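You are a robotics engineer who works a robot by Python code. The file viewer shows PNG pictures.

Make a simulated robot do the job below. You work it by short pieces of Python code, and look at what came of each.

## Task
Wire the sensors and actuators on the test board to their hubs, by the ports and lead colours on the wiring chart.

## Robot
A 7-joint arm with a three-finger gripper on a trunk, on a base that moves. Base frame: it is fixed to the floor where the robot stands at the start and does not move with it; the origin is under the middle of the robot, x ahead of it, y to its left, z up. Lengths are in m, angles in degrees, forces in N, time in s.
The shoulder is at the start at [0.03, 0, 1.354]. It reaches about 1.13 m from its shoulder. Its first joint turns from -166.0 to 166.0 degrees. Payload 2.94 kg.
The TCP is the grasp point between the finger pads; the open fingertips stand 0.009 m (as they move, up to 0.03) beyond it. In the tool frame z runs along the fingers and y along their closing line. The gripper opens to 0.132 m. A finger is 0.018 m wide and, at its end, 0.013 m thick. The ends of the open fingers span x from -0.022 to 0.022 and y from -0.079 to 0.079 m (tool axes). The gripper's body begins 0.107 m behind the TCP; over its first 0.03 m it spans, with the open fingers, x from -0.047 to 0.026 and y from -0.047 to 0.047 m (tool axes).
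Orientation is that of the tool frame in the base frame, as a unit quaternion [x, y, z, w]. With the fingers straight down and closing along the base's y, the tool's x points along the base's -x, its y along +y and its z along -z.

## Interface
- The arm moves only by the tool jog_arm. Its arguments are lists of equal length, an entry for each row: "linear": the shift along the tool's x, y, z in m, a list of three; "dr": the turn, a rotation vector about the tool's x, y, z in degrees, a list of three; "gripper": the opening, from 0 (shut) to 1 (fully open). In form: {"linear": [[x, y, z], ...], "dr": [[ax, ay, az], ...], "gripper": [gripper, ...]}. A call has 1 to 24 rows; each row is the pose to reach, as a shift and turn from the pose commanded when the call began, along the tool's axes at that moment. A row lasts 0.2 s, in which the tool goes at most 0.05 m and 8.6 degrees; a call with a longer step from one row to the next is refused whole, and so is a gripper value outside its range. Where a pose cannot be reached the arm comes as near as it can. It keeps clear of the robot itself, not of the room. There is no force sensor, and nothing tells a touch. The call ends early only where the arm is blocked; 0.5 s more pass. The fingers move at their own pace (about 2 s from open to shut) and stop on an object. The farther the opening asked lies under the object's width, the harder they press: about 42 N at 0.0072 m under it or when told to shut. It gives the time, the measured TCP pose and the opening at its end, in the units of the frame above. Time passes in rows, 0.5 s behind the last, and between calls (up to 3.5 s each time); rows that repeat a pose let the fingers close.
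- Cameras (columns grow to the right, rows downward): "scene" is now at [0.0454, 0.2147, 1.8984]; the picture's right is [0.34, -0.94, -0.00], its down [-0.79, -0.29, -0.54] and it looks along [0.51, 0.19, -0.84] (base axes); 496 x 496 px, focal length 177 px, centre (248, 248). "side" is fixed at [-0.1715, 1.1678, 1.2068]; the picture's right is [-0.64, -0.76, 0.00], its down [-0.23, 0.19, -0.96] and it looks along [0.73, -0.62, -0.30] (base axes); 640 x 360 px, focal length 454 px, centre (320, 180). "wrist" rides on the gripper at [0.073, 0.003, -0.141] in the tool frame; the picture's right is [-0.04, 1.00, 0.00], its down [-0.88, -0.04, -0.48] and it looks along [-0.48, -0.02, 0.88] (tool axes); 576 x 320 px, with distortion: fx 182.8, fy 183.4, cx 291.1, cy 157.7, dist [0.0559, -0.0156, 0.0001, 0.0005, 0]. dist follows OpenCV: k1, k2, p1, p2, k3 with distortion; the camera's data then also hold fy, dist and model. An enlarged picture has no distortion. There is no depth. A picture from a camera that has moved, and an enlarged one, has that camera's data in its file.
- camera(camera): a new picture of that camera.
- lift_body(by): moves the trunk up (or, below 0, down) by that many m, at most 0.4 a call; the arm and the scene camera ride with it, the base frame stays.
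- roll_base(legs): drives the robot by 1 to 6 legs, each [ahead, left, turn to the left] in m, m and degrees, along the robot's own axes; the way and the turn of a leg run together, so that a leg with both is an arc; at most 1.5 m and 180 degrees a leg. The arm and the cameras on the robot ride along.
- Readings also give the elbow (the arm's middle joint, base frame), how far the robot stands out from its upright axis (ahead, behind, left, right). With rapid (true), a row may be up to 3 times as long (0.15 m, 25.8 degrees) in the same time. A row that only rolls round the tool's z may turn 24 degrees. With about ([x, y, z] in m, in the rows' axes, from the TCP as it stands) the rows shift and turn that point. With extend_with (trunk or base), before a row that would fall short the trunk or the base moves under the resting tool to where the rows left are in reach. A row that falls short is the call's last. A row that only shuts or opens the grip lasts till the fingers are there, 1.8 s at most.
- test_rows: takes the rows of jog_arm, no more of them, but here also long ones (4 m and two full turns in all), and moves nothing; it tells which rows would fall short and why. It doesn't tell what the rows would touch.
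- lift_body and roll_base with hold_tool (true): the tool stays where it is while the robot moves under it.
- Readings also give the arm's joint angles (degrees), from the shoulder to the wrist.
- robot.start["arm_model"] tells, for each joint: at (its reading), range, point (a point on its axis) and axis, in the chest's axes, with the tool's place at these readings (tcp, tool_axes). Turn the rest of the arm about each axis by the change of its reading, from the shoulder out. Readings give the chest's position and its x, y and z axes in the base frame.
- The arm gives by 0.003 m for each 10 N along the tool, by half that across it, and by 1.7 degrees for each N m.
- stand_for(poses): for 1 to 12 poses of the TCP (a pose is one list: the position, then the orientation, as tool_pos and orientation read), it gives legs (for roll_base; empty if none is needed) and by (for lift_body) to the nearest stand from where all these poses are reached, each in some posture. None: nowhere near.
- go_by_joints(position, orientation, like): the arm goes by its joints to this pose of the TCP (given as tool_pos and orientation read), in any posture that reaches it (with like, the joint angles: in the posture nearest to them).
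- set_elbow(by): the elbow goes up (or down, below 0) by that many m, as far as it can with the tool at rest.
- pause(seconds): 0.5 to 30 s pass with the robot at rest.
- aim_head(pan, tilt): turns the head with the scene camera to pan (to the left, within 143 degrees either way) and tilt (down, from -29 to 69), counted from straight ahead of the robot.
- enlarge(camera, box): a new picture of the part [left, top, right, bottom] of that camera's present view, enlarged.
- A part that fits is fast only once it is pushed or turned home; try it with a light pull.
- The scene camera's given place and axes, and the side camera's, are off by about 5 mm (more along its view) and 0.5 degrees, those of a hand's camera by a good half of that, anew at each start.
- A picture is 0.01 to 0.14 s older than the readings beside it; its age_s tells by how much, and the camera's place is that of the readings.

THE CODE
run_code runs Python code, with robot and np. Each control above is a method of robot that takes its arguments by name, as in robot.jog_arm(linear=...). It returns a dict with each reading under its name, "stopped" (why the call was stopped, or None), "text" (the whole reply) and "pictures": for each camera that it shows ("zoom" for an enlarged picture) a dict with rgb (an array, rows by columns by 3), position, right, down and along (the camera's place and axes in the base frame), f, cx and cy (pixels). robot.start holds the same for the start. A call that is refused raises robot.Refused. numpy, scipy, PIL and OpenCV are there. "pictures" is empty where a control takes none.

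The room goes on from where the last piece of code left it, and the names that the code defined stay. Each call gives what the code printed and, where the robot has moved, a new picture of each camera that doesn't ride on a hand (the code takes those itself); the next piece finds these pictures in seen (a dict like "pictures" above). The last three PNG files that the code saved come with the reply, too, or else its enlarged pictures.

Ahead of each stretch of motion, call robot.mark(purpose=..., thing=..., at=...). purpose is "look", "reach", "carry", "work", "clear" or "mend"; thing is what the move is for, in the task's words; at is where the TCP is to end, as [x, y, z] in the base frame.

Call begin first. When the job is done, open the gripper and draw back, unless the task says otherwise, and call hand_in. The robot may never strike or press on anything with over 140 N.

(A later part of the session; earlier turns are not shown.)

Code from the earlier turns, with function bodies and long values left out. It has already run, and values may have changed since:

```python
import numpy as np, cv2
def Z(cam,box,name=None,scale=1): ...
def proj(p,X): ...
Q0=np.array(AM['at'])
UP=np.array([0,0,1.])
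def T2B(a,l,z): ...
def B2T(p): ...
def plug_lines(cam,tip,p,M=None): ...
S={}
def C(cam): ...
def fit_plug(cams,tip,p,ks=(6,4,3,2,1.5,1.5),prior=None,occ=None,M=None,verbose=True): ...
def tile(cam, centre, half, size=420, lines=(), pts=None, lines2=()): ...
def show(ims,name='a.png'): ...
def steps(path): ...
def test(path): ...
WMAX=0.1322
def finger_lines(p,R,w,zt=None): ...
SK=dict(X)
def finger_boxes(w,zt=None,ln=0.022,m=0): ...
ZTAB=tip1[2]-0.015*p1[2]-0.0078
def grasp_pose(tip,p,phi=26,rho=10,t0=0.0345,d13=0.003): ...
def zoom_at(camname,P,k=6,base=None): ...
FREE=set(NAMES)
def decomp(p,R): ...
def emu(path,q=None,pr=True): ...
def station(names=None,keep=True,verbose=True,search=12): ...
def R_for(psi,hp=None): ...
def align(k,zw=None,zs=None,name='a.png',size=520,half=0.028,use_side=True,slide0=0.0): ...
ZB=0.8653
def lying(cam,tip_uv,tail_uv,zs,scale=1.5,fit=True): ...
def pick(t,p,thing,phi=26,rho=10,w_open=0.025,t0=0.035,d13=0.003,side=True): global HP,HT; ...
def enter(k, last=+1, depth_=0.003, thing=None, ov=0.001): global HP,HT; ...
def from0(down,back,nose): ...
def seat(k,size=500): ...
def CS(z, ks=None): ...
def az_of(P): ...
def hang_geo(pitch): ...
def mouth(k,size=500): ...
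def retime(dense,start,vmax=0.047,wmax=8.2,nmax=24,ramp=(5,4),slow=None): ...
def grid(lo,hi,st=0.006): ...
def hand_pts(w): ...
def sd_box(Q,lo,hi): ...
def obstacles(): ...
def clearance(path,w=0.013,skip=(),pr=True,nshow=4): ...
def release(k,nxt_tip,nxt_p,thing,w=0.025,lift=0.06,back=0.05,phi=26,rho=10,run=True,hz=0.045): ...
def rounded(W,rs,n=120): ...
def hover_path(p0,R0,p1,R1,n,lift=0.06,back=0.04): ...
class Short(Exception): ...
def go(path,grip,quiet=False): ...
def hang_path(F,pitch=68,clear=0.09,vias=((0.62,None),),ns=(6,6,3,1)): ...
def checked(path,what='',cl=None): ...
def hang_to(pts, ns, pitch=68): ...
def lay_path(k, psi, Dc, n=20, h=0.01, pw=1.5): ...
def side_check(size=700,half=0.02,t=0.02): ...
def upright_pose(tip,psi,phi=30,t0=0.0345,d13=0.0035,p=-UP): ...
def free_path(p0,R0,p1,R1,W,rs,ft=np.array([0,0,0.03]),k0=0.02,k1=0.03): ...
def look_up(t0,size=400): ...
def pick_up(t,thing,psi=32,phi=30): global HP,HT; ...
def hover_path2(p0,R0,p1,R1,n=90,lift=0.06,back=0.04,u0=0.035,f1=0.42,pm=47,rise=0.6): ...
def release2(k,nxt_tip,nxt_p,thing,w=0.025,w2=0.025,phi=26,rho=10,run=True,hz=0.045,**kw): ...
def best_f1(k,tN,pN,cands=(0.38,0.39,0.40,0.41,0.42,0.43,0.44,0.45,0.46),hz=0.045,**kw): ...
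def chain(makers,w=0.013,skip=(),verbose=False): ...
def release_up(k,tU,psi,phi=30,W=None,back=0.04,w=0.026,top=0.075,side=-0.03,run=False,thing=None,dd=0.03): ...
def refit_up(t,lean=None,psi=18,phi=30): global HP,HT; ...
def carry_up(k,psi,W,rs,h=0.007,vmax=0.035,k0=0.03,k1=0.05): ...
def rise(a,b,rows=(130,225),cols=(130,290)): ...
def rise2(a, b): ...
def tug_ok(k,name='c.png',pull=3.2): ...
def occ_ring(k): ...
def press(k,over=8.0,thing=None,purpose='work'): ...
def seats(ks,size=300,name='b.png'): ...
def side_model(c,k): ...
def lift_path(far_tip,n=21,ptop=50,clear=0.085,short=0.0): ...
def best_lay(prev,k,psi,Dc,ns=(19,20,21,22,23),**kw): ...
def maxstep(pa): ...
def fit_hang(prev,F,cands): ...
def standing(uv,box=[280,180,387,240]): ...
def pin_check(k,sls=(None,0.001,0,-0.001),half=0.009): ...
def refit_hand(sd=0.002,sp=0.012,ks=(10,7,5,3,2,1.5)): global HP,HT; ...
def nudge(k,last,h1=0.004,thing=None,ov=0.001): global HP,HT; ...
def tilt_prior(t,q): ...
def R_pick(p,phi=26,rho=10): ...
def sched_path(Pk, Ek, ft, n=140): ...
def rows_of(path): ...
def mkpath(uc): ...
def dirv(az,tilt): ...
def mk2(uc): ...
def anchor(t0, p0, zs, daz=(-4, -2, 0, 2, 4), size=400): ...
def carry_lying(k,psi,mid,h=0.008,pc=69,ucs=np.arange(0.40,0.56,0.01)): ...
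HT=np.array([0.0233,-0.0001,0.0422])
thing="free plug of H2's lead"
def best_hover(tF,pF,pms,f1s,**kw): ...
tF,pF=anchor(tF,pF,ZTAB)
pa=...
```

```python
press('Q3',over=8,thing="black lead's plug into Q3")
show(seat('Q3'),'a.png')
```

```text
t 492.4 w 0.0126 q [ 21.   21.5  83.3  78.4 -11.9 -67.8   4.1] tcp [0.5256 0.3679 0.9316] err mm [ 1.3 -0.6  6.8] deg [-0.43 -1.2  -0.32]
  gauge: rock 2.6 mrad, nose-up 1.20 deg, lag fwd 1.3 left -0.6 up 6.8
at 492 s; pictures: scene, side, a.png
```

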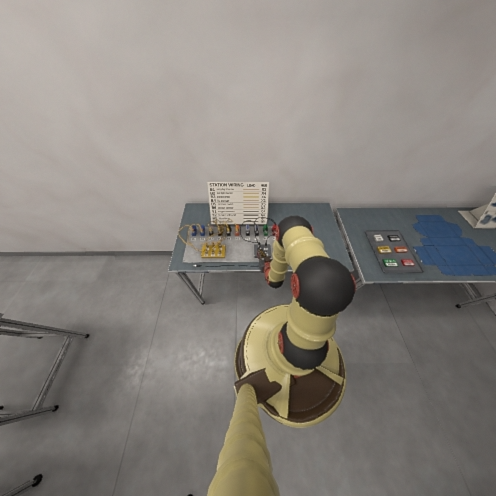

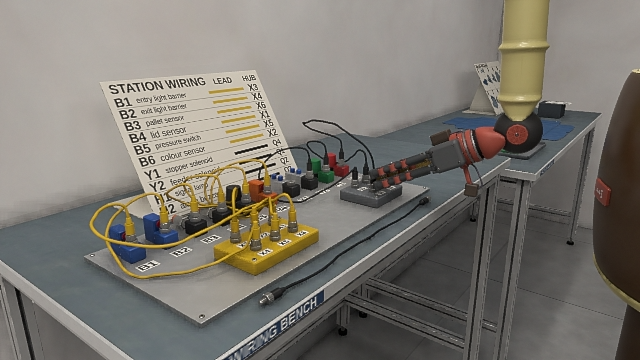

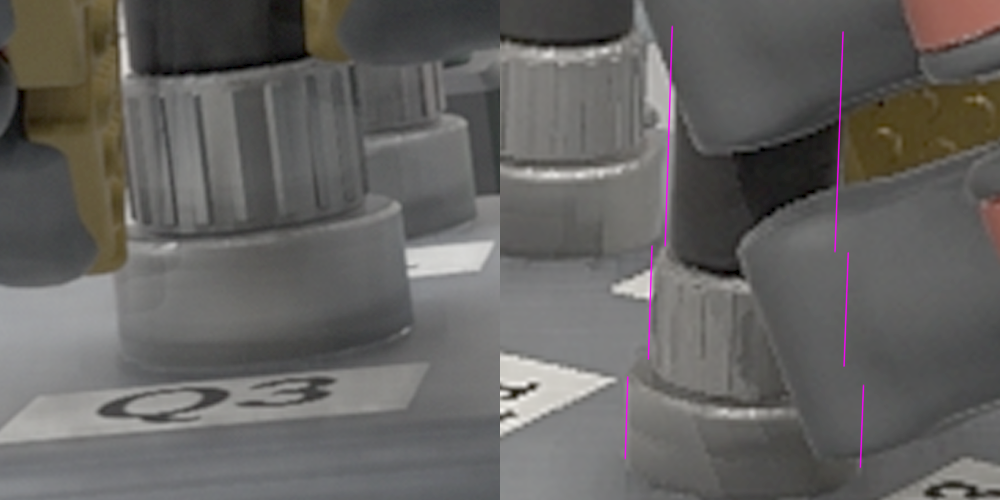

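```python
print(tug_ok('Q3',pull=2.8))
sr=Z('side',[375,175,482,235],'a.png',1.5)
s=Z('scene',[185,215,295,280],'b.png',1.8)
```

```text
t 493.4 w 0.0126 q [ 21.4  20.9  83.3  79.1 -12.6 -67.5   4.2] tcp [0.5257 0.3675 0.9314] err mm [-1.2 -0.9 -3.5] deg [-0.63  0.59 -0.11]
  gauge: rock 4.9 mrad, nose-up -0.59 deg, lag fwd -1.2 left -0.9 up -3.5
rose: reading -0.2 mm, picture 0.2 mm
True
at 493 s; pictures: scene, side, c.png, a.png, b.png
```

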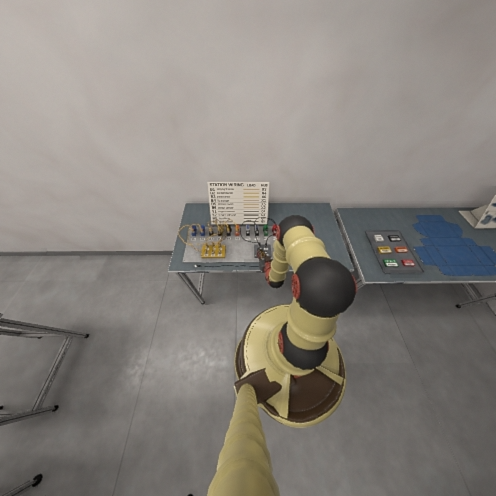

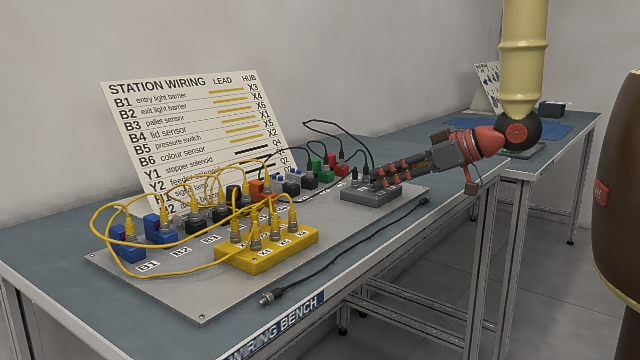

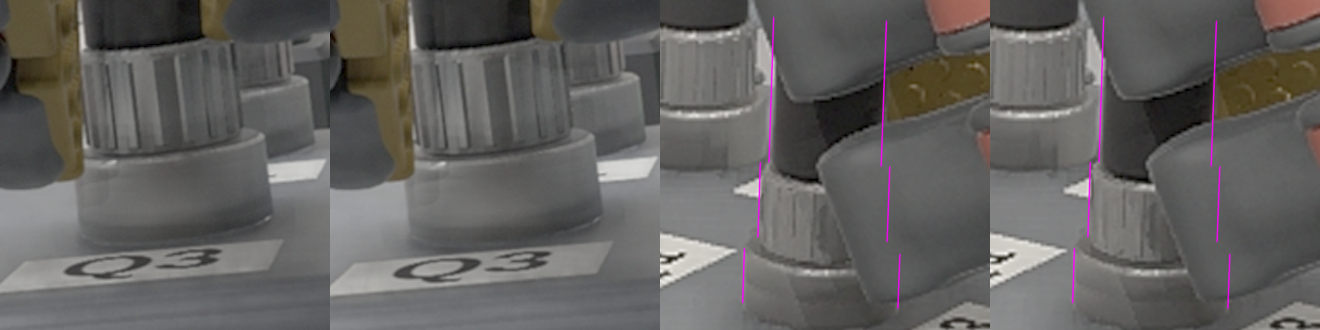

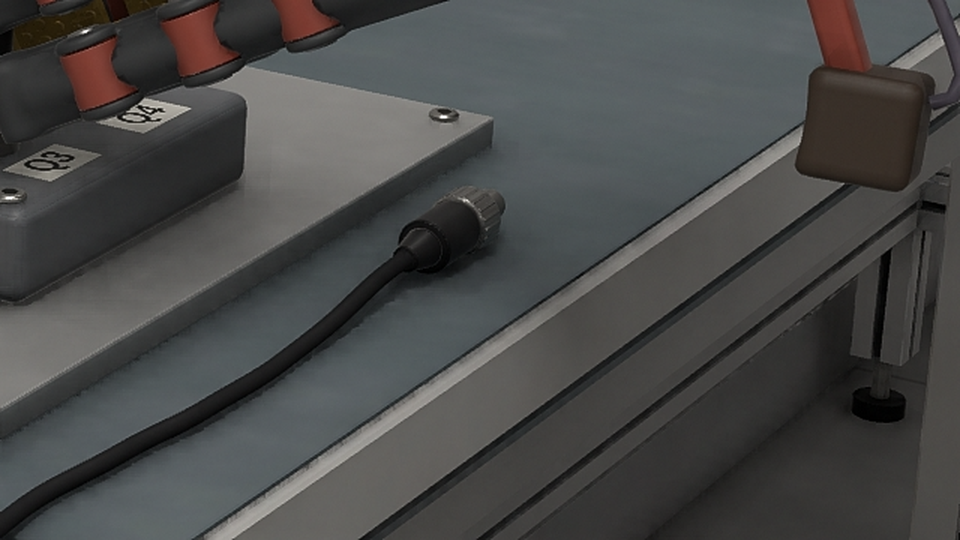

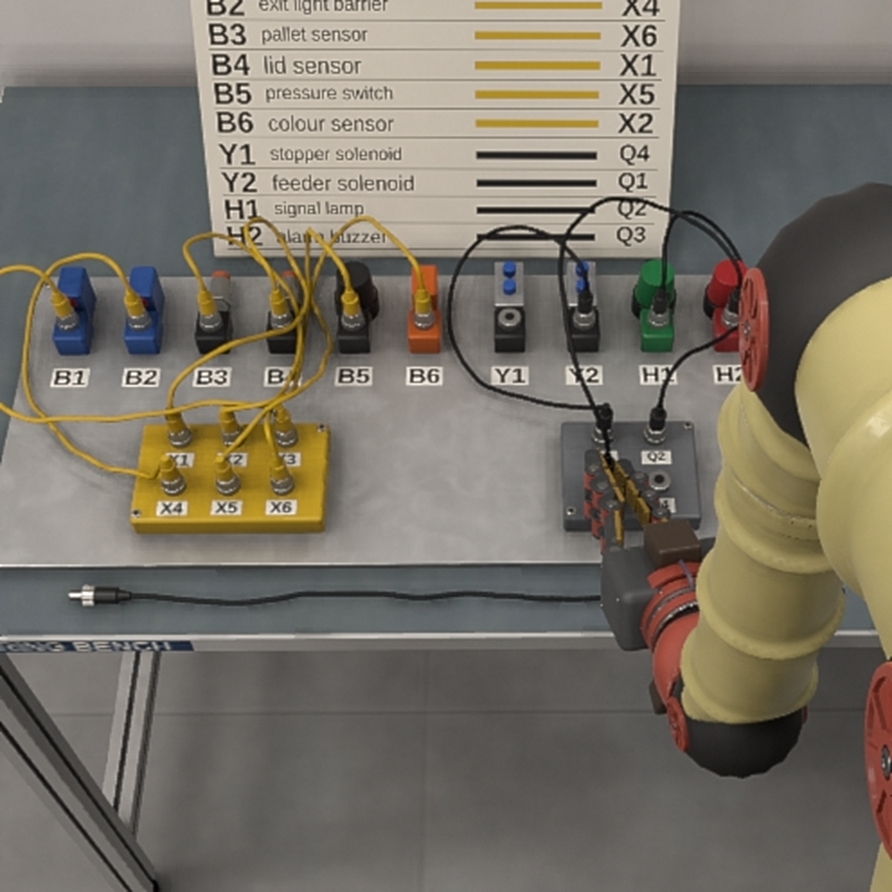

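```python
import inspect
z1=zoom_at('scene',T2B(0.6,0.52,0.87),3.2);z2=zoom_at('side',T2B(0.58,0.5,0.9),1.6)
from PIL import Image
Image.fromarray(z1['rgb']).resize((1000,1000),Image.LANCZOS).save('a.png');Image.fromarray(z2['rgb']).resize((1280,720),Image.LANCZOS).save('b.png')
print(z1['rgb'].shape,z2['rgb'].shape)
```

```text
(496, 496, 3) (360, 640, 3)
at 493 s; pictures: a.png, b.png
```

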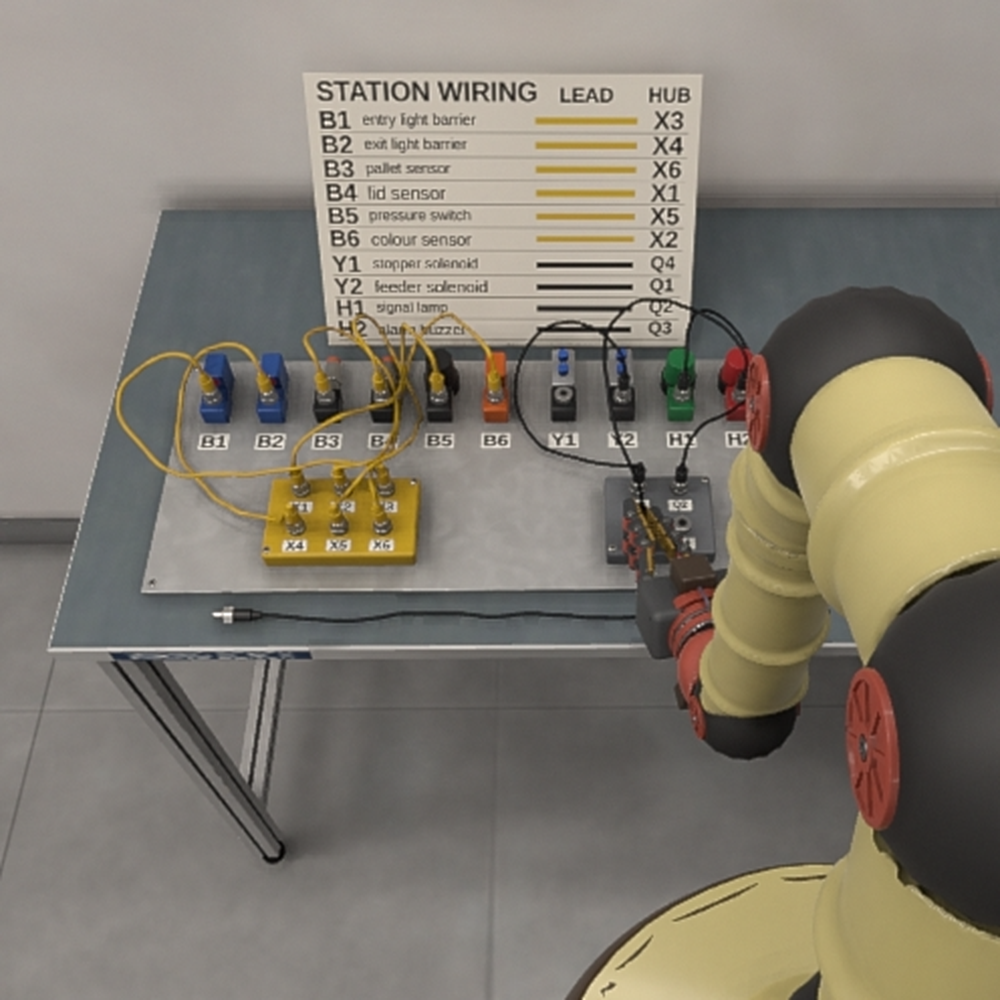

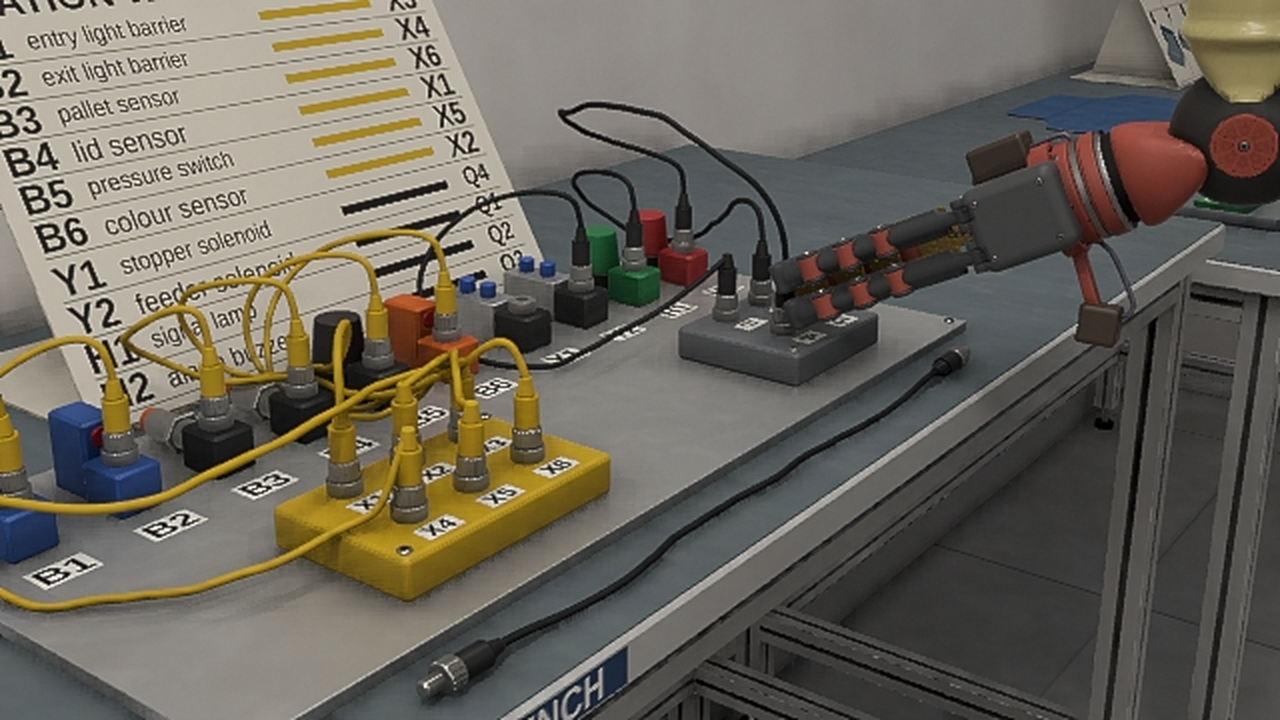

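```python
tF,pF=lying(sr,(500,198),(403,258),ZTAB)
cs=C(zoom_at('side',tF-0.02*pF,6))
tF,pF,_=fit_plug([cs],tF,pF,ks=(3,2,1.5),prior=lambda t,q:np.r_[(t[2]-0.015*q[2]-ZTAB-0.0078)/0.0002,(q[2]-0.015)/0.01],verbose=False)
print(B2T(tF).round(4),B2T(pF).round(3))
show([tile(cs,tF-0.024*pF,0.04,500,lines=plug_lines(cs,tF,pF)),tile(cs,tF-0.024*pF,0.04,500)])
gp,gR,_,_=grasp_pose(tF,pF);print(B2T(gp).round(4),np.round(decomp(gp,gR),1),np.round(decomp(S['cp'],S['cR']),1),B2T(gR.T).round(2))
clearance([(gp,gR)],0.022,nshow=6)
b=seat('Q3',330);print(rise2(S['seat0'][0],b[0]))
```

```text
lying tip [0.4667 0.2727 0.8652] az -89.4 len 0.0474
[0.4666 0.273  0.8653] [ 0.004 -1.     0.013]
[0.4711 0.3125 0.8914] [106.   23.8 -75.9] [ 25.9 -12.5  -0.5] [[ 0.08 -0.89  0.44]
 [-0.98 -0.    0.17]
 [-0.15 -0.45 -0.88]]
clear: fingers-table -0 mm @0; fingers-board 2 mm @0; fingers-hubQ 17 mm @0; fingers-ringQ3 37 mm @0; fingers-ringQ4 38 mm @0; body-plugQ1 62 mm @0
0.19393939393939394
at 493 s; pictures: a.png
```

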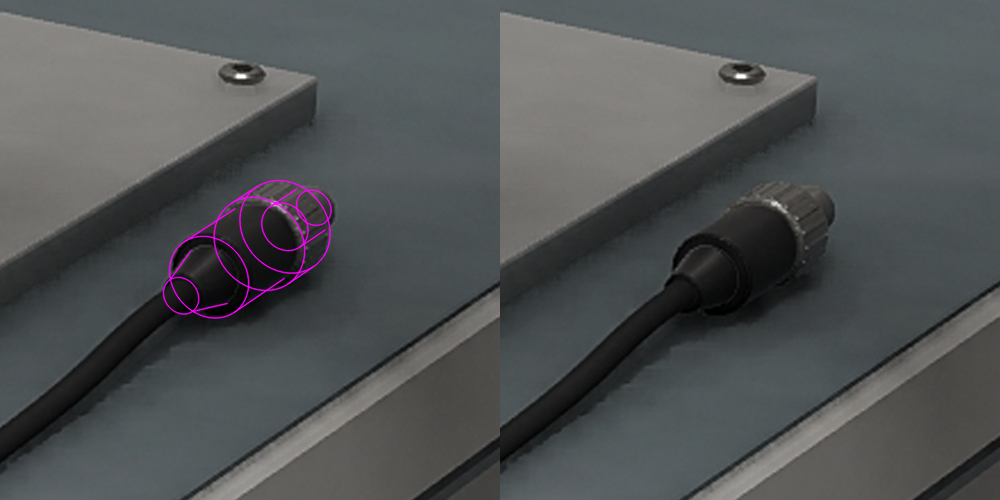

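```python
e1=np.array([T2B(.493,l,ZB) for l in np.linspace(.21,.36,20)]);e2=np.array([T2B(.493,l,ZTAB) for l in np.linspace(.21,.36,20)])
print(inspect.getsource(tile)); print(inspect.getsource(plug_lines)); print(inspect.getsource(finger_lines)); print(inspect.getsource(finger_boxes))
show([tile(cs,tF-0.024*pF,0.045,700,lines=[proj(cs,e1),proj(cs,e2)] if False else None)])
```

```text
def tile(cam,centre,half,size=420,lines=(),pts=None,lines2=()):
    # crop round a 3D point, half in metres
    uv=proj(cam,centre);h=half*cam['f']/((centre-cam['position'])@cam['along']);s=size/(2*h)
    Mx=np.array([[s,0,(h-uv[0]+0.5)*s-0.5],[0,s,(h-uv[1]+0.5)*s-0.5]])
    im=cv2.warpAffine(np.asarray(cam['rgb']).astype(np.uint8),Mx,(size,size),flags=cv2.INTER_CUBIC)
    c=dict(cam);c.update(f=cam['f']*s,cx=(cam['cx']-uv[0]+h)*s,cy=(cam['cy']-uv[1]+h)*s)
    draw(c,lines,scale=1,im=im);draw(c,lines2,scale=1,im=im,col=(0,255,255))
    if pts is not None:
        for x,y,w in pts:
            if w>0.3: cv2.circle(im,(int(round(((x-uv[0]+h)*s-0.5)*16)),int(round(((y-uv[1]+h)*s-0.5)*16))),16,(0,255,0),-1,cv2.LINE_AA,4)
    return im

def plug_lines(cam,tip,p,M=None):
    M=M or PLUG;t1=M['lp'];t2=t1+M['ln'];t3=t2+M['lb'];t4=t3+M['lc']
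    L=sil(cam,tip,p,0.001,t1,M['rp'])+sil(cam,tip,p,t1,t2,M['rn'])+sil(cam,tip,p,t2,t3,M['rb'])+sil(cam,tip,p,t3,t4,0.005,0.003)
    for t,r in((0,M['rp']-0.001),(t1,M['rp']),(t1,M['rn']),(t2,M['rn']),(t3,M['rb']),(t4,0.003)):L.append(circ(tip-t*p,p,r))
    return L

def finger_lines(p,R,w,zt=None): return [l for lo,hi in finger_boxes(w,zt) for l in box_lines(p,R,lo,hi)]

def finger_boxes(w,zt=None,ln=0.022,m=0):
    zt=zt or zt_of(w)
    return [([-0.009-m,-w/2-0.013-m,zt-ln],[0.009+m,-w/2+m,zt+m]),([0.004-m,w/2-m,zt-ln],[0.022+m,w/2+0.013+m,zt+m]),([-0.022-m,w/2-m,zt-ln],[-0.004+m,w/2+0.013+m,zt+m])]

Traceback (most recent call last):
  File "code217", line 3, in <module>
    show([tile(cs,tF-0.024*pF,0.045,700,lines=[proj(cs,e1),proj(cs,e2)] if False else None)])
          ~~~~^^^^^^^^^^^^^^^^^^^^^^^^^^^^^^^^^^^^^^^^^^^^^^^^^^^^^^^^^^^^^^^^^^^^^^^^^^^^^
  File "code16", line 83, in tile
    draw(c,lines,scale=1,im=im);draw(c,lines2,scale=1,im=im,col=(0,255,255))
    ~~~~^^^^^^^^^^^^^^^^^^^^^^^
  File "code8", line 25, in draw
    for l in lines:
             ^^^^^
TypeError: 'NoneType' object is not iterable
at 493 s; pictures: none, as the robot has not moved
```

```python
show([tile(cs,tF-0.024*pF,0.045,600,lines=[e1,e2]),tile(cs,tF-0.024*pF,0.045,600,lines2=finger_lines(gp,gR,0.021))])
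kw=best_hover(tF,pF,(40,44,47,50,53),(0.25,0.3,0.35,0.4,0.45,0.5),lift=0.05,back=0.04)
pa,o=release2('Q3',tF,pF,'black lead for Y1',w=0.022,w2=0.021,run=False,**kw)
for (p,R),q in zip(pa,o): print(B2T(p+R@np.array([0,0,0.03])).round(3),np.round(decomp(p,R),0),q.round(0))
```

```text
[(np.float64(-16.10069870992042), 40, 0.5, 23, np.float64(2.3)), (np.float64(-16.503162863619163), 44, 0.5, 23, np.float64(1.9)), (np.float64(-16.5545116095414), 40, 0.45, 23, np.float64(1.8))]
23 [0.024 8.168] would fall short: row 16, 17, 18, 19, 20, 21, 22, 23 (row 16: joint 7 at its end (1 is at the shoulder); short by 0.002 m and 8.0 degrees; another posture of the arm reaches the last pose; with extend_with the robot looks for a place from which the rows are in reach)
max dq [ 2.  6.  6.  6. 17. 14. 10.] min [  9.  16.  36.  86. -39. -81. -47.] max [ 23.  42.  54. 117.   3.  42.   2.] end [  9.  38.  36.  86. -37.  42. -47.   0.] err 2.7
clear: fingers-hubQ 12 mm @0; fingers-ringQ4 16 mm @0; fingers-plugQ1 35 mm @0; fingers-board 37 mm @22
[0.553 0.375 0.919] [ 26. -12.  -1.] [ 22.  42.  52. 100. -13. -78.   2.   0.]
[0.553 0.375 0.919] [ 26. -12.  -1.] [ 22.  42.  52. 100. -13. -78.   2.   0.]
[0.549 0.374 0.921] [ 26. -12.  -1.] [ 22.  42.  52. 100. -13. -78.   2.   0.]
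[0.541 0.372 0.927] [ 26. -12.  -1.] [ 22.  41.  53. 102. -13. -79.   2.   0.]
[0.525 0.368 0.937] [ 26. -12.  -1.] [ 23.  39.  54. 104. -13. -81.   1.   0.]
[0.506 0.363 0.951] [31. -9. -0.] [ 21.  33.  54. 109.  -9. -76.   2.   0.]
[0.489 0.355 0.963] [36. -3. -0.] [ 19.  27.  53. 114.  -3. -67.   1.   0.]
[0.478 0.335 0.965] [43. -0.  0.] [ 19.  22.  51. 117.   0. -57.  -0.   0.]
[0.475 0.327 0.964] [51. -0. -0.] [ 20.  19.  48. 117.   0. -43.  -0.   0.]
[0.473 0.321 0.963] [58. -0. -5.] [ 21.  17.  46. 116.   0. -30.  -5.   0.]
[0.472 0.316 0.961] [ 64.  -0. -11.] [ 21.  17.  45. 114.   0. -21. -11.   0.]
[0.471 0.313 0.959] [ 68.  -0. -19.] [ 22.  17.  43. 112.   0. -14. -19.   0.]
[0.47  0.31  0.956] [ 72.  -0. -26.] [ 22.  18.  42. 110.   0.  -8. -26.   0.]
[0.469 0.308 0.953] [ 76.   0. -33.] [ 22.  19.  41. 108.   3.  -2. -36.   1.]
[0.469 0.306 0.951] [ 79.   2. -40.] [ 22.  16.  46. 102. -15.   5. -26.   3.]
[0.468 0.305 0.948] [ 82.   4. -46.] [ 20.  21.  40. 103. -28.   8. -18.   0.]
[0.468 0.304 0.945] [ 85.   6. -52.] [ 19.  23.  40. 102. -30.  13. -22.   0.]
[0.468 0.303 0.943] [ 88.   9. -57.] [ 17.  24.  39. 100. -33.  18. -25.   0.]
[0.467 0.302 0.94 ] [ 91.  13. -62.] [ 15.  26.  39.  98. -35.  22. -29.   0.]
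[0.467 0.301 0.937] [ 94.  16. -66.] [ 13.  28.  38.  96. -37.  27. -32.   0.]
[0.467 0.301 0.934] [ 97.  19. -70.] [ 11.  30.  38.  93. -39.  32. -36.   0.]
[0.467 0.3   0.93 ] [101.  22. -74.] [ 10.  33.  37.  91. -39.  37. -41.   0.]
[0.467 0.3   0.926] [105.  24. -76.] [  9.  36.  36.  88. -37.  41. -46.   0.]
[0.466 0.299 0.915] [106.  24. -76.] [  9.  38.  36.  86. -37.  42. -47.   0.]
[0.466 0.299 0.91 ] [106.  24. -76.] [  9.  38.  36.  86. -37.  42. -47.   0.]
at 493 s; pictures: scene, side, a.png
```

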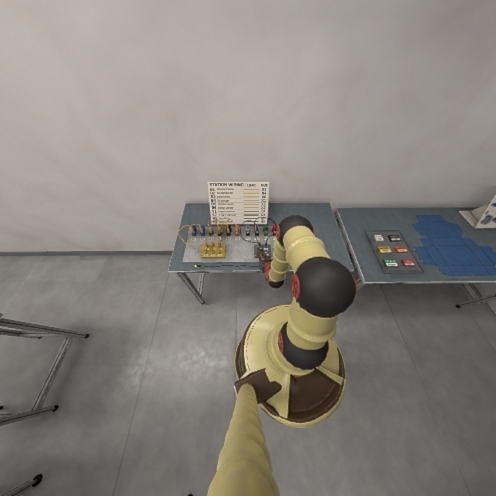

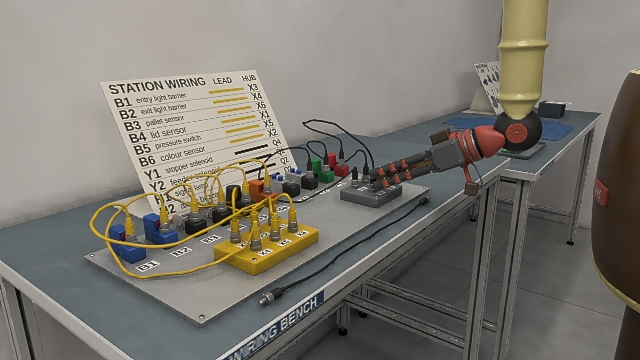

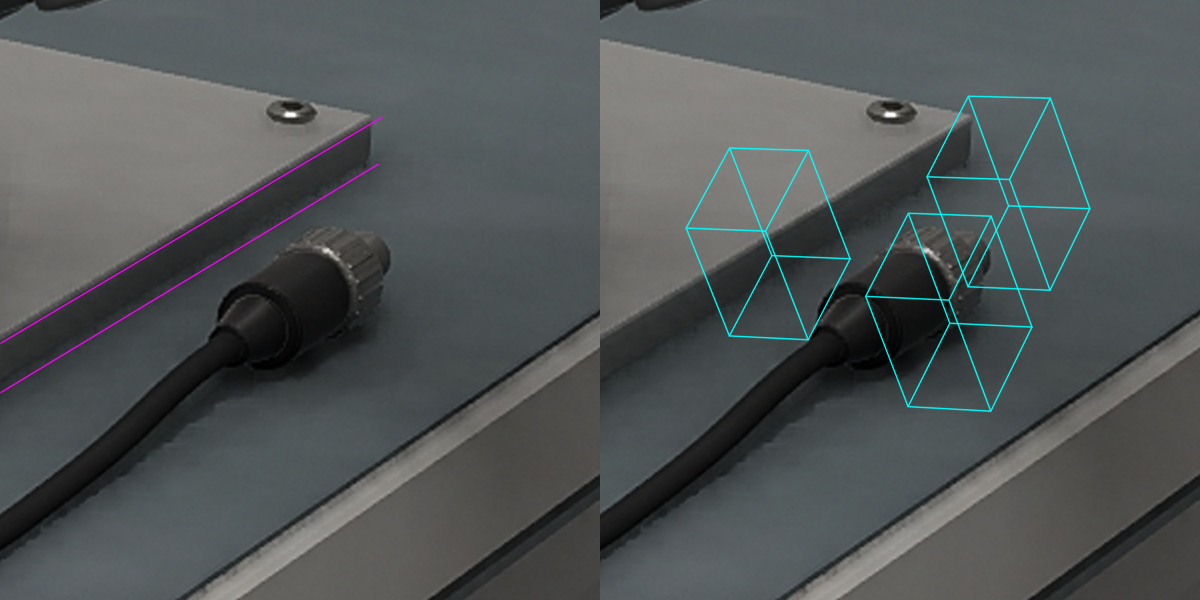

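```python
am=robot.start['arm_model'];print(am if not isinstance(am,dict) else {k:(v if k!='joints' else [(j['at'],j['range']) for j in v]) for k,v in am.items()})
print(S['q'],Q0)
print(emu([(S['cp'],S['cR'])],pr=False).round(0))
```

```text
{'at': [15.9, 7.54, 30.19, 100.66, 0.06, 41.44, -15.94], 'range': [[-164.0, 164.0], [-84.0, 118.0], [-26.0, 95.0], [2.0, 147.0], [-164.0, 164.0], [-115.0, 115.0], [-172.0, 172.0]], 'point': [[0.0252, 0.0, -0.1768], [0.0245, 0.0, 0.0012], [0.0518, -0.008, 0.223], [0.2144, -0.0545, 0.375], [0.329, -0.087, 0.3043], [0.5091, -0.1381, 0.0951], [0.5096, -0.1381, 0.0251]], 'axis': [[0.0041, 0.0, -1.0], [0.2739, 0.9618, 0.0011], [0.2739, 0.9618, 0.0011], [0.2739, 0.9618, 0.0011], [0.6416, -0.1819, -0.7451], [0.2747, 0.9615, 0.0018], [0.0071, -0.0001, -1.0]], 'slides': [False, False, False, False, False, False, False], 'tcp': [0.511, -0.1381, -0.1729], 'tool_axes': [[-1.0, 0.0001, -0.0071], [0.0001, 1.0, -0.0001], [0.0071, -0.0001, -1.0]]}
[ 21.4  20.9  83.3  79.1 -12.6 -67.5   4.2] [ 1.5900e+01  7.5400e+00  3.0190e+01  1.0066e+02  6.0000e-02  4.1440e+01
 -1.5940e+01]
[[ 22.  42.  52. 100. -13. -79.   2.   0.]]
at 493 s; pictures: none, as the robot has not moved
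```

```python
D=11-S['in0']['depth']*1e3;pn,Rn=from0(D,0,0);gp,gR,_,_=grasp_pose(tF,pF,d13=0.0035);hov=gp+0.045*UP
ft3=np.array([0,0,0.03]);e0=np.array(decomp(pn,Rn));e1=np.array(decomp(hov,gR));P0=pn+Rn@ft3;P1=hov+gR@ft3
h=Rn[:,2].copy();h[2]=0;h/=np.linalg.norm(h)
def mkK(uc,pc,cc):
    Pk=[(0,P0),(0.12,P0-0.036*h+0.022*UP),(0.35,T2B(0.488,0.350,0.958)),(0.8,T2B(0.468,0.305,0.945)),(1,P1)]
    Ek=[(0,e0),(0.09,e0),(0.3,(46,0,-3)),(uc,(pc,0,cc)),(0.95,e1),(1,e1)]
    d=sched_path(Pk,Ek,ft3);d[-1]=(hov,gR);return retime(d,(pn,Rn),ramp=(5,3))
res=[]
for uc in (0.6,0.64,0.68):
    for pc in (84,86,88,90):
        for cc in (-25,-32,-40):
            pa=mkK(uc,pc,cc);o=emu(pa,pr=False);i=np.abs(o[:,5]).argmin();res.append((min(np.abs(o[:,5]).min(),4.5)-0.5*len(pa),uc,pc,cc,len(pa),np.abs(o[:,5]).min().round(1)))
res.sort(reverse=True)
for r in res[:6]: print(r,test(mkK(*r[1:4]))[:120])
pa=mkK(*res[0][1:4]);o=emu(pa);print(steps([(pn,Rn)]+pa));clearance(pa,0.022,skip=('plugQ3','ringQ3'))
for (p,R),q in zip(pa,o): print(B2T(p+R@ft3).round(3),np.round(decomp(p,R),0),q.round(0))
```

```text
(np.float64(-6.504566509947732), 0.6, 90, -40, 22, np.float64(4.5)) every row is in reach
(np.float64(-6.714194499018258), 0.6, 84, -32, 22, np.float64(4.3)) every row is in reach
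(np.float64(-6.735422458048294), 0.64, 90, -40, 22, np.float64(4.3)) every row is in reach
(np.float64(-6.772583397029542), 0.64, 84, -32, 22, np.float64(4.2)) every row is in reach
(np.float64(-6.782561780633934), 0.68, 84, -32, 22, np.float64(4.2)) every row is in reach
(np.float64(-6.918804032394406), 0.68, 90, -40, 22, np.float64(4.1)) every row is in reach
max dq [ 2.  6.  2.  4.  5. 13.  7.] min [  9.  18.  35.  86. -37. -81. -48.] max [ 22.  42.  54. 115.   0.  42.   2.] end [  9.  39.  36.  86. -37.  42. -47.   0.] err 0.2
(np.float64(0.024341402785483246), np.float64(7.954255240421631))
clear: fingers-hubQ 13 mm @0; fingers-ringQ4 17 mm @0; fingers-plugQ1 35 mm @0; fingers-board 36 mm @21
[0.549 0.374 0.922] [ 26. -12.  -1.] [ 22.  42.  52. 100. -13. -78.   2.   0.]
[0.539 0.372 0.928] [ 26. -12.  -1.] [ 22.  40.  53. 102. -13. -79.   2.   0.]
[0.519 0.367 0.941] [ 27. -12.  -1.] [ 22.  38.  54. 105. -12. -81.   1.   0.]
[0.507 0.362 0.948] [32. -7. -1.] [ 20.  32.  54. 110.  -7. -73.   1.   0.]
[0.498 0.358 0.953] [39. -2. -2.] [ 18.  27.  52. 113.  -2. -62.  -1.   0.]
[0.491 0.354 0.957] [47. -0. -3.] [ 17.  22.  49. 115.   0. -50.  -3.   0.]
[0.487 0.349 0.958] [54. -0. -6.] [ 17.  20.  47. 114.   0. -37.  -6.   0.]
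[0.485 0.345 0.958] [ 61.  -0. -11.] [ 18.  18.  45. 113.   0. -25. -11.   0.]
[0.483 0.341 0.957] [ 67.  -0. -16.] [ 18.  18.  43. 110.   0. -14. -16.   0.]
[0.481 0.337 0.957] [ 73.  -0. -22.] [ 19.  19.  42. 108.   0.  -4. -22.   0.]
[0.479 0.333 0.956] [ 79.  -0. -27.] [ 19.  20.  40. 104.  -1.   5. -27.   0.]
[0.477 0.328 0.955] [ 85.  -0. -33.] [ 20.  22.  39. 101.  -0.  13. -33.   0.]
[0.474 0.322 0.954] [ 90.   0. -40.] [ 21.  24.  38.  98.  -0.  21. -40.   0.]
[0.472 0.316 0.952] [ 94.   2. -47.] [ 20.  26.  37.  95.  -4.  26. -43.   0.]
[0.47  0.312 0.95 ] [ 97.   4. -52.] [ 19.  28.  36.  93.  -9.  30. -44.   0.]
[0.469 0.309 0.948] [ 99.   8. -57.] [ 17.  29.  36.  92. -14.  33. -45.   0.]
[0.469 0.307 0.947] [101.  11. -62.] [ 16.  31.  35.  91. -19.  36. -46.   0.]
[0.468 0.305 0.945] [102.  15. -66.] [ 14.  32.  35.  89. -24.  38. -47.   0.]
[0.467 0.303 0.941] [104.  19. -71.] [ 11.  33.  35.  88. -29.  41. -47.   0.]
[0.467 0.301 0.932] [106.  22. -74.] [  9.  35.  36.  87. -34.  42. -48.   0.]
[0.466 0.299 0.916] [106.  24. -76.] [  9.  38.  36.  86. -37.  42. -47.   0.]
[0.466 0.299 0.909] [106.  24. -76.] [  9.  39.  36.  86. -37.  42. -47.   0.]
at 493 s; pictures: scene, side
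```

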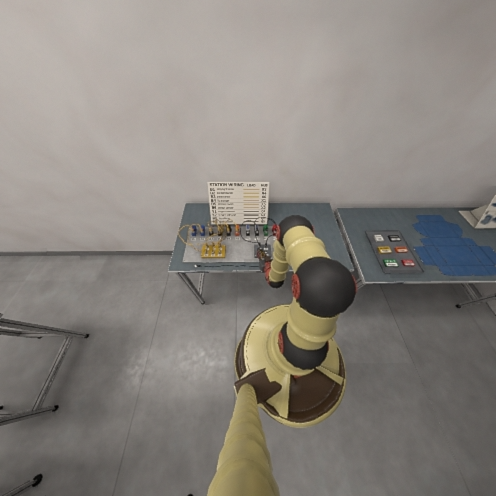

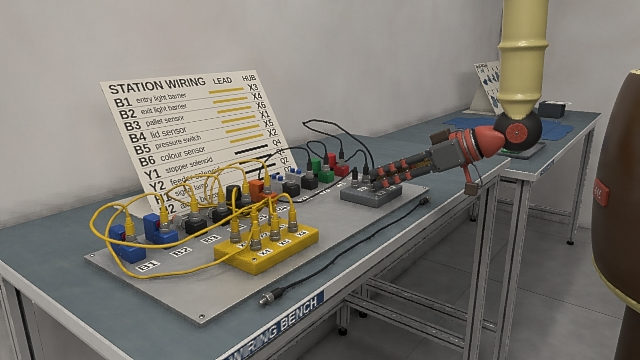

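```python
robot.mark(purpose='clear',thing='plug in Q3',at=pn.tolist())
go([(pn,Rn),(pn,Rn)],[0,0.022/WMAX],quiet=True);FREE.discard('Q3')
robot.mark(purpose='reach',thing='black lead for Y1',at=hov.tolist())
go(pa,[0.022/WMAX]*len(pa))
tF2,pF2=anchor(tF,pF,ZTAB)
```

```text
t 501.1 w 0.0218 q [  8.8  50.6  19.   96.2 -41.7  37.6 -40.4] tcp [0.4715 0.3112 0.9352] err mm [ 0.5 -1.2 -0.6] deg [-0.31 -0.17 -0.11]
[np.float32(3.39), np.float32(3.3), np.float32(3.08), np.float32(2.85), np.float32(2.74)]
plug [0.4666 0.2729 0.8653] az -89.8 shift [1.3 3.  0.1] hand-cmd [ 0.6  2.1 -2.3]
at 501 s; pictures: scene, side, a.png
```

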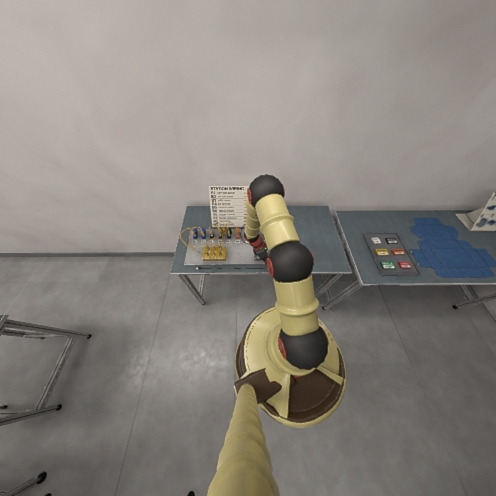

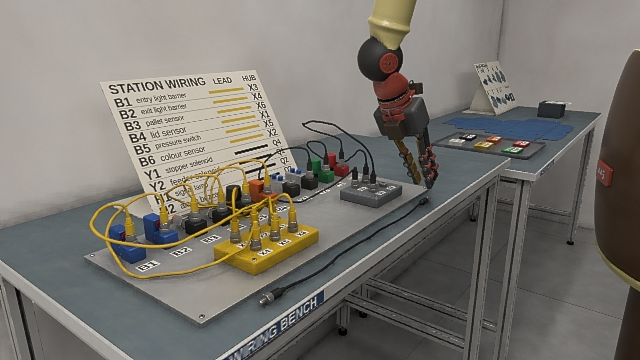

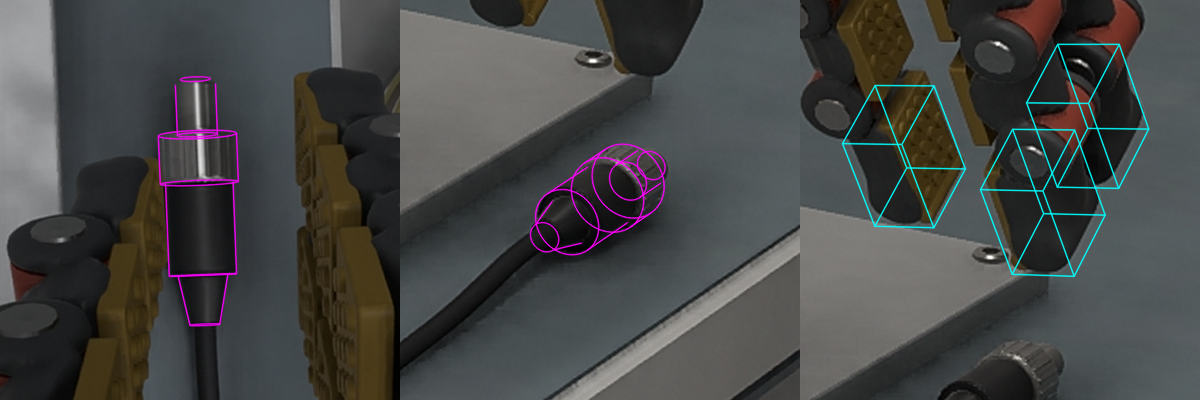

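```python
seats(['Q3','Q1','Q2','H2'])
```

```text
at 501 s; pictures: b.png
```

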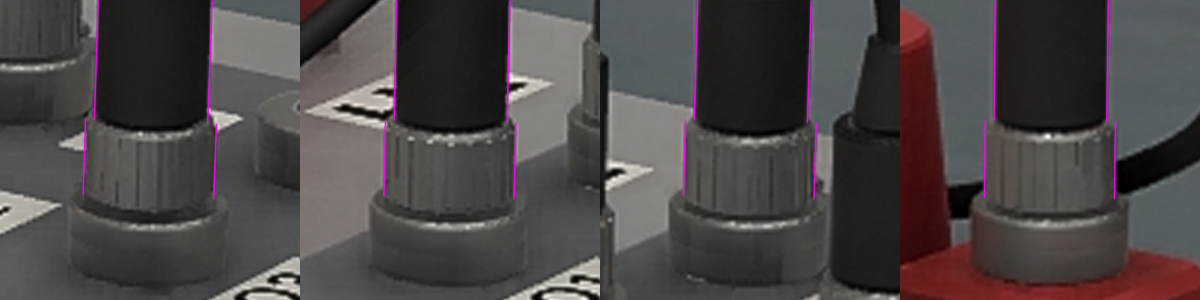

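```python
def avgzoom(k,n=6):
    zs=[zoom_at('side',SK[k]+0.01*UP,6) for i in range(n)];c=C(zs[0]);c=dict(c);c['rgb']=np.mean([np.asarray(z['rgb'],float) for z in zs],0);return c
T=[]
for k in ['Q3','Q1','Q2']:
    c=avgzoom(k);T.append(np.clip(tile(c,SK[k]+0.003*UP,0.014,520).astype(float)*1.7,0,255).astype(np.uint8))
show(T,'a.png')
b=seat('Q3',330);show([S['seat0'][0],b[0]],'b.png');print(rise2(S['seat0'][0],b[0]))
```

```text
-9.793939393939393
at 501 s; pictures: a.png, b.png
```

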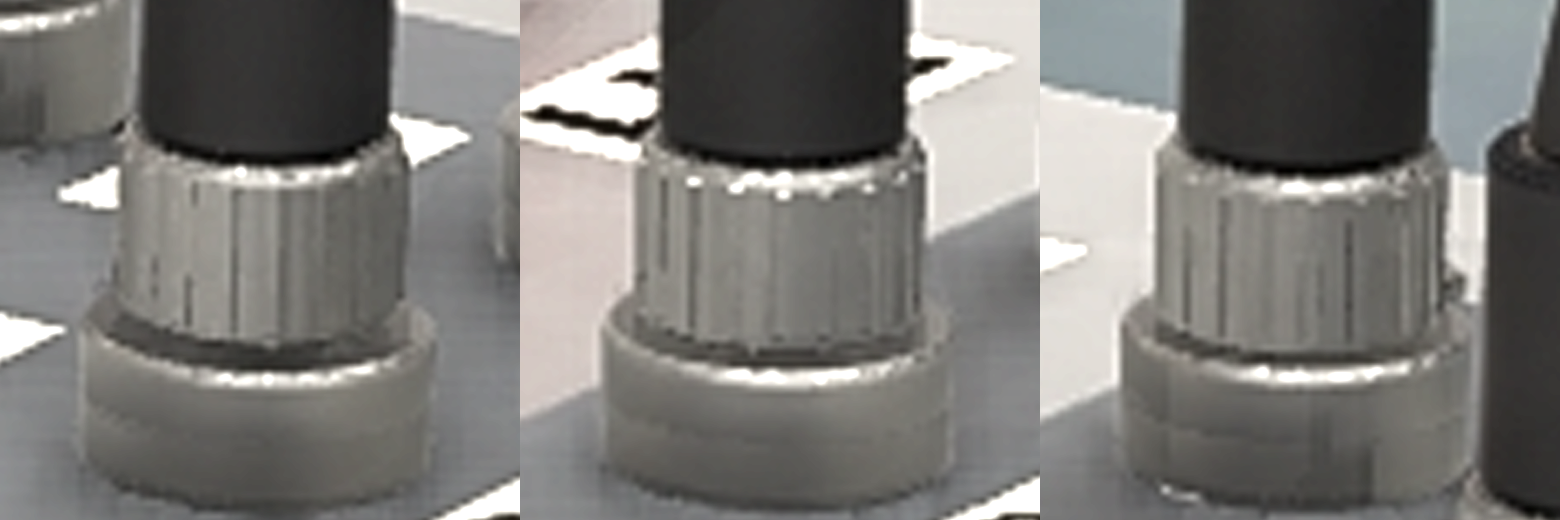

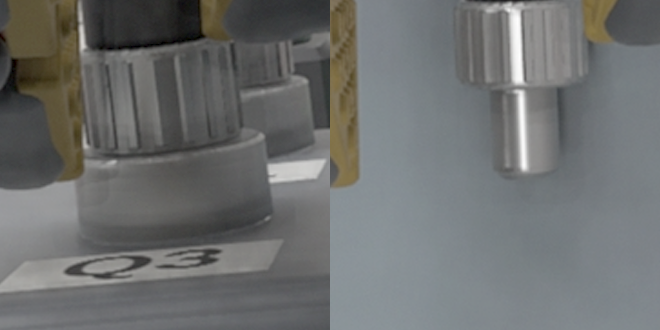

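```python
def gallery(ks,name,ncol=5,size=320,half=0.015,gain=1.5):
    T=[]
    for k in ks:
        c=avgzoom(k,4);im=np.clip(tile(c,SK[k]+0.003*UP,half,size).astype(float)*gain,0,255).astype(np.uint8).copy();cv2.putText(im,k,(5,25),cv2.FONT_HERSHEY_SIMPLEX,0.8,(255,0,0),2);T.append(im)
    while len(T)%ncol: T.append(np.zeros_like(T[0]))
    Image.fromarray(np.vstack([np.hstack(T[i:i+ncol]) for i in range(0,len(T),ncol)])).save(name)
gallery(['B1','B2','B3','B4','B5','B6','Y2','H1','H2','Q1'],'a.png')
gallery(['X1','X2','X3','X4','X5','X6','Q2','Q3','Q4','Y1'],'b.png')
```

```text
at 501 s; pictures: a.png, b.png
```

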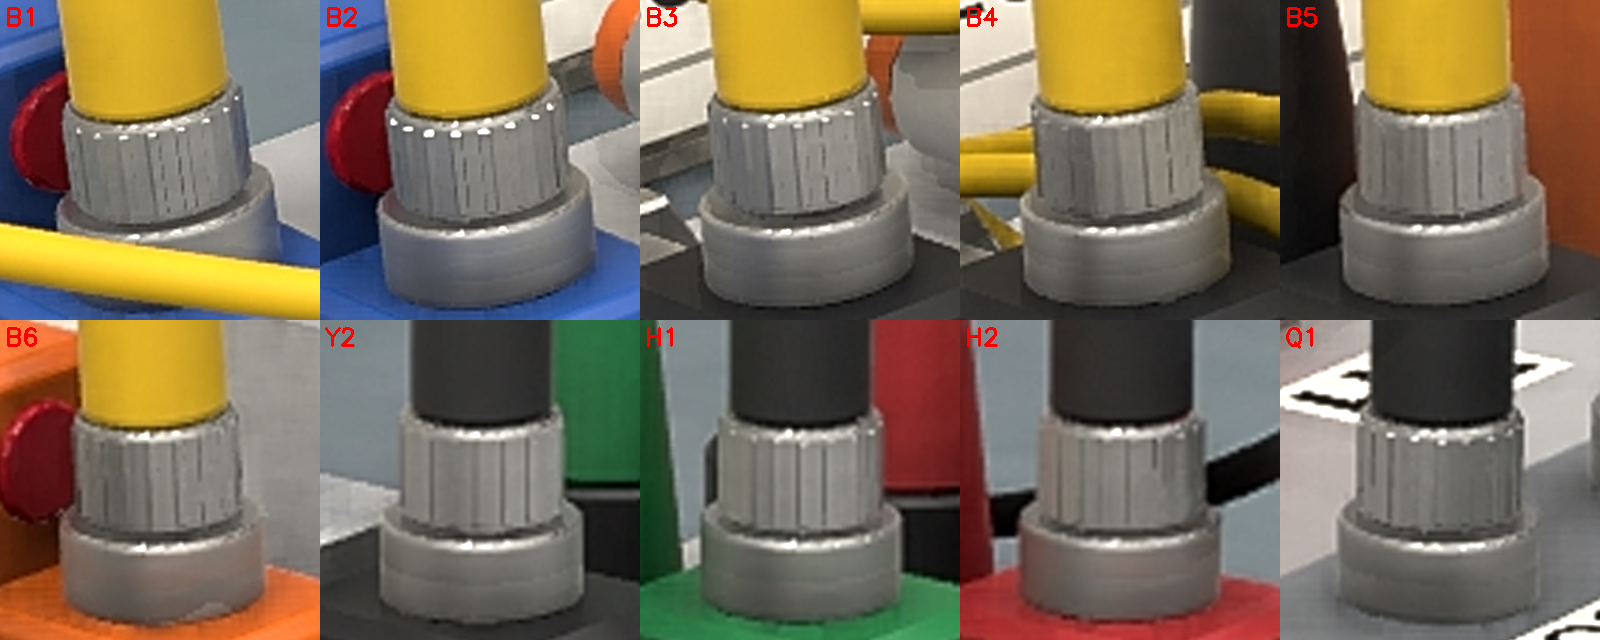

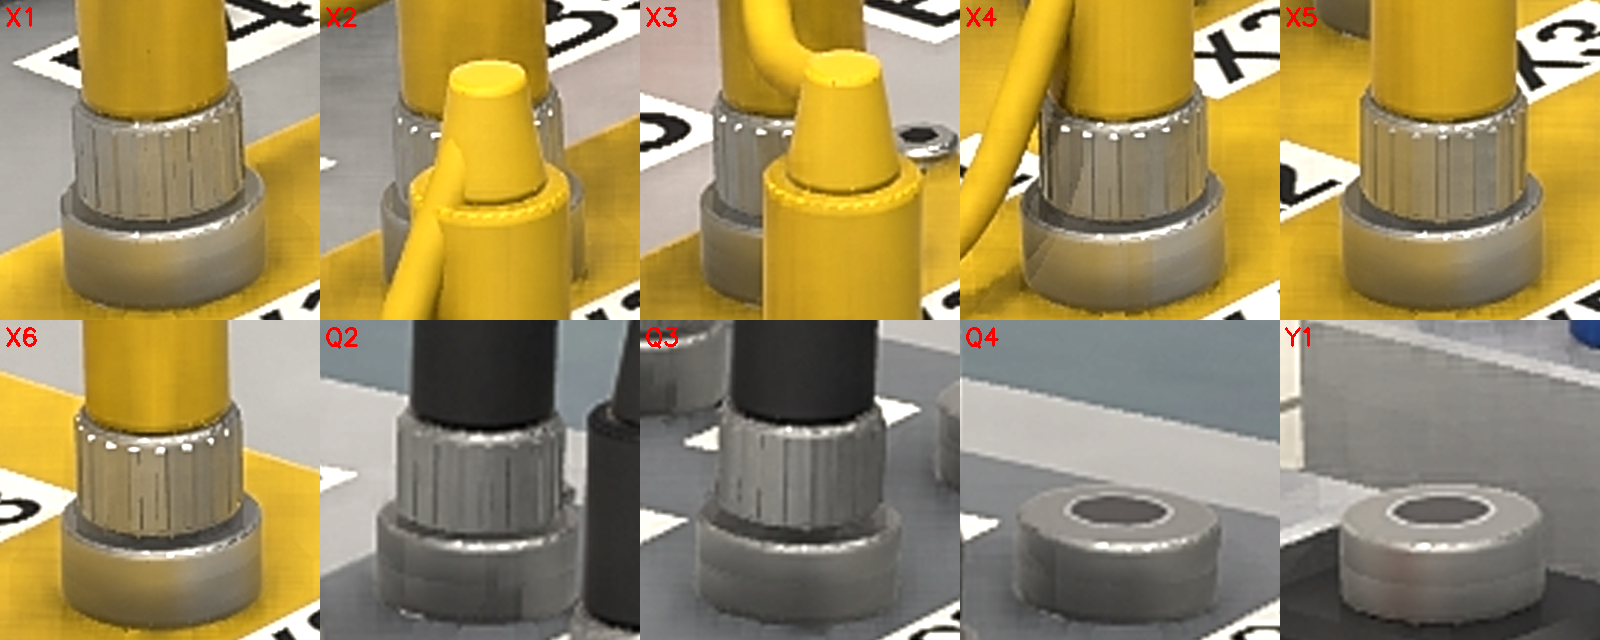

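```python
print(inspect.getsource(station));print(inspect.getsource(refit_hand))
print('fp-cp',(B2T(S['fp']-S['cp'])*1e3).round(1))
pick(tF2,pF2,'black lead for Y1',d13=0.0035,w_open=0.022)
```

```text
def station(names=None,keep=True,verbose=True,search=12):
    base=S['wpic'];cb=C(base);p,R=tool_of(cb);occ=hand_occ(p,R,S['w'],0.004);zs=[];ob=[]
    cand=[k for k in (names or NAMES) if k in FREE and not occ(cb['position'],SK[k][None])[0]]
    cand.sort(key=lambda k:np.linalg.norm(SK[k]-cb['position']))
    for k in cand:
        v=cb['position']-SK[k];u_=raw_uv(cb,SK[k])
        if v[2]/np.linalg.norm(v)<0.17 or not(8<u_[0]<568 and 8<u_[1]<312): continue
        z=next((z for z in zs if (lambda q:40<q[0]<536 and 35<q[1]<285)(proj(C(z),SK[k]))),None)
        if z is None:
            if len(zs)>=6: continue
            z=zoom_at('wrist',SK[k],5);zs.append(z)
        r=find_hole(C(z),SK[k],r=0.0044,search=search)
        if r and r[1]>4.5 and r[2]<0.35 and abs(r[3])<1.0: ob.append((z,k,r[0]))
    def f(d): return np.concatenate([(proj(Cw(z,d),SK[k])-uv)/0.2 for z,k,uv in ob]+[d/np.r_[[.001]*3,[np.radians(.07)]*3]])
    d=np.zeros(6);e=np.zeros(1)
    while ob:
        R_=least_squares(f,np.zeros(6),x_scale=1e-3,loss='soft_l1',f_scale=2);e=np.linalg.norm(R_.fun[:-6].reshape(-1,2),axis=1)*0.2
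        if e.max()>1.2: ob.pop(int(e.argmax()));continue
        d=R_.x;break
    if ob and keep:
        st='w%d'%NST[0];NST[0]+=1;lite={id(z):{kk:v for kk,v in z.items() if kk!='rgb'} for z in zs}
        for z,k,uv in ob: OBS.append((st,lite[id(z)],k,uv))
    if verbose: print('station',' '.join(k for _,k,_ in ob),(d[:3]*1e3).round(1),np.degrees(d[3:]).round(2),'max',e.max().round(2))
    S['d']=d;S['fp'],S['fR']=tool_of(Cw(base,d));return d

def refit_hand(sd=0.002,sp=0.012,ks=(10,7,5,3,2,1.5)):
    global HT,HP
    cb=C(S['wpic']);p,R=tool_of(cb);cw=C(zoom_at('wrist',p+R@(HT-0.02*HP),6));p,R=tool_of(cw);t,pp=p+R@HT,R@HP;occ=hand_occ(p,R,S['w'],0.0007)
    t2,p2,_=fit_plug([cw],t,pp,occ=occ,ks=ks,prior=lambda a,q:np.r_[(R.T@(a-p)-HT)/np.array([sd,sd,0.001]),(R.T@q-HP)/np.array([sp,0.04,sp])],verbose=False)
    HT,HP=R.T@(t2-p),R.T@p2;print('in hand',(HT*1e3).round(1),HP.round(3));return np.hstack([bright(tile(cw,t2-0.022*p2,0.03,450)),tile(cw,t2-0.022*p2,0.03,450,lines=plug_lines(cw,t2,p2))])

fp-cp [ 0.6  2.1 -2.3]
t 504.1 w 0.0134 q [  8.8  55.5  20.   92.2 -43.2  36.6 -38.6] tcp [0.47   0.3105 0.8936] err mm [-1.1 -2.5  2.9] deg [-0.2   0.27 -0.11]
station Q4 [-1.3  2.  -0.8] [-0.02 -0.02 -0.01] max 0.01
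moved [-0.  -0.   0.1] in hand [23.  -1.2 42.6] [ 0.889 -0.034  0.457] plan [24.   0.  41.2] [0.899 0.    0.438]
at 504 s; pictures: scene, side, a.png
```

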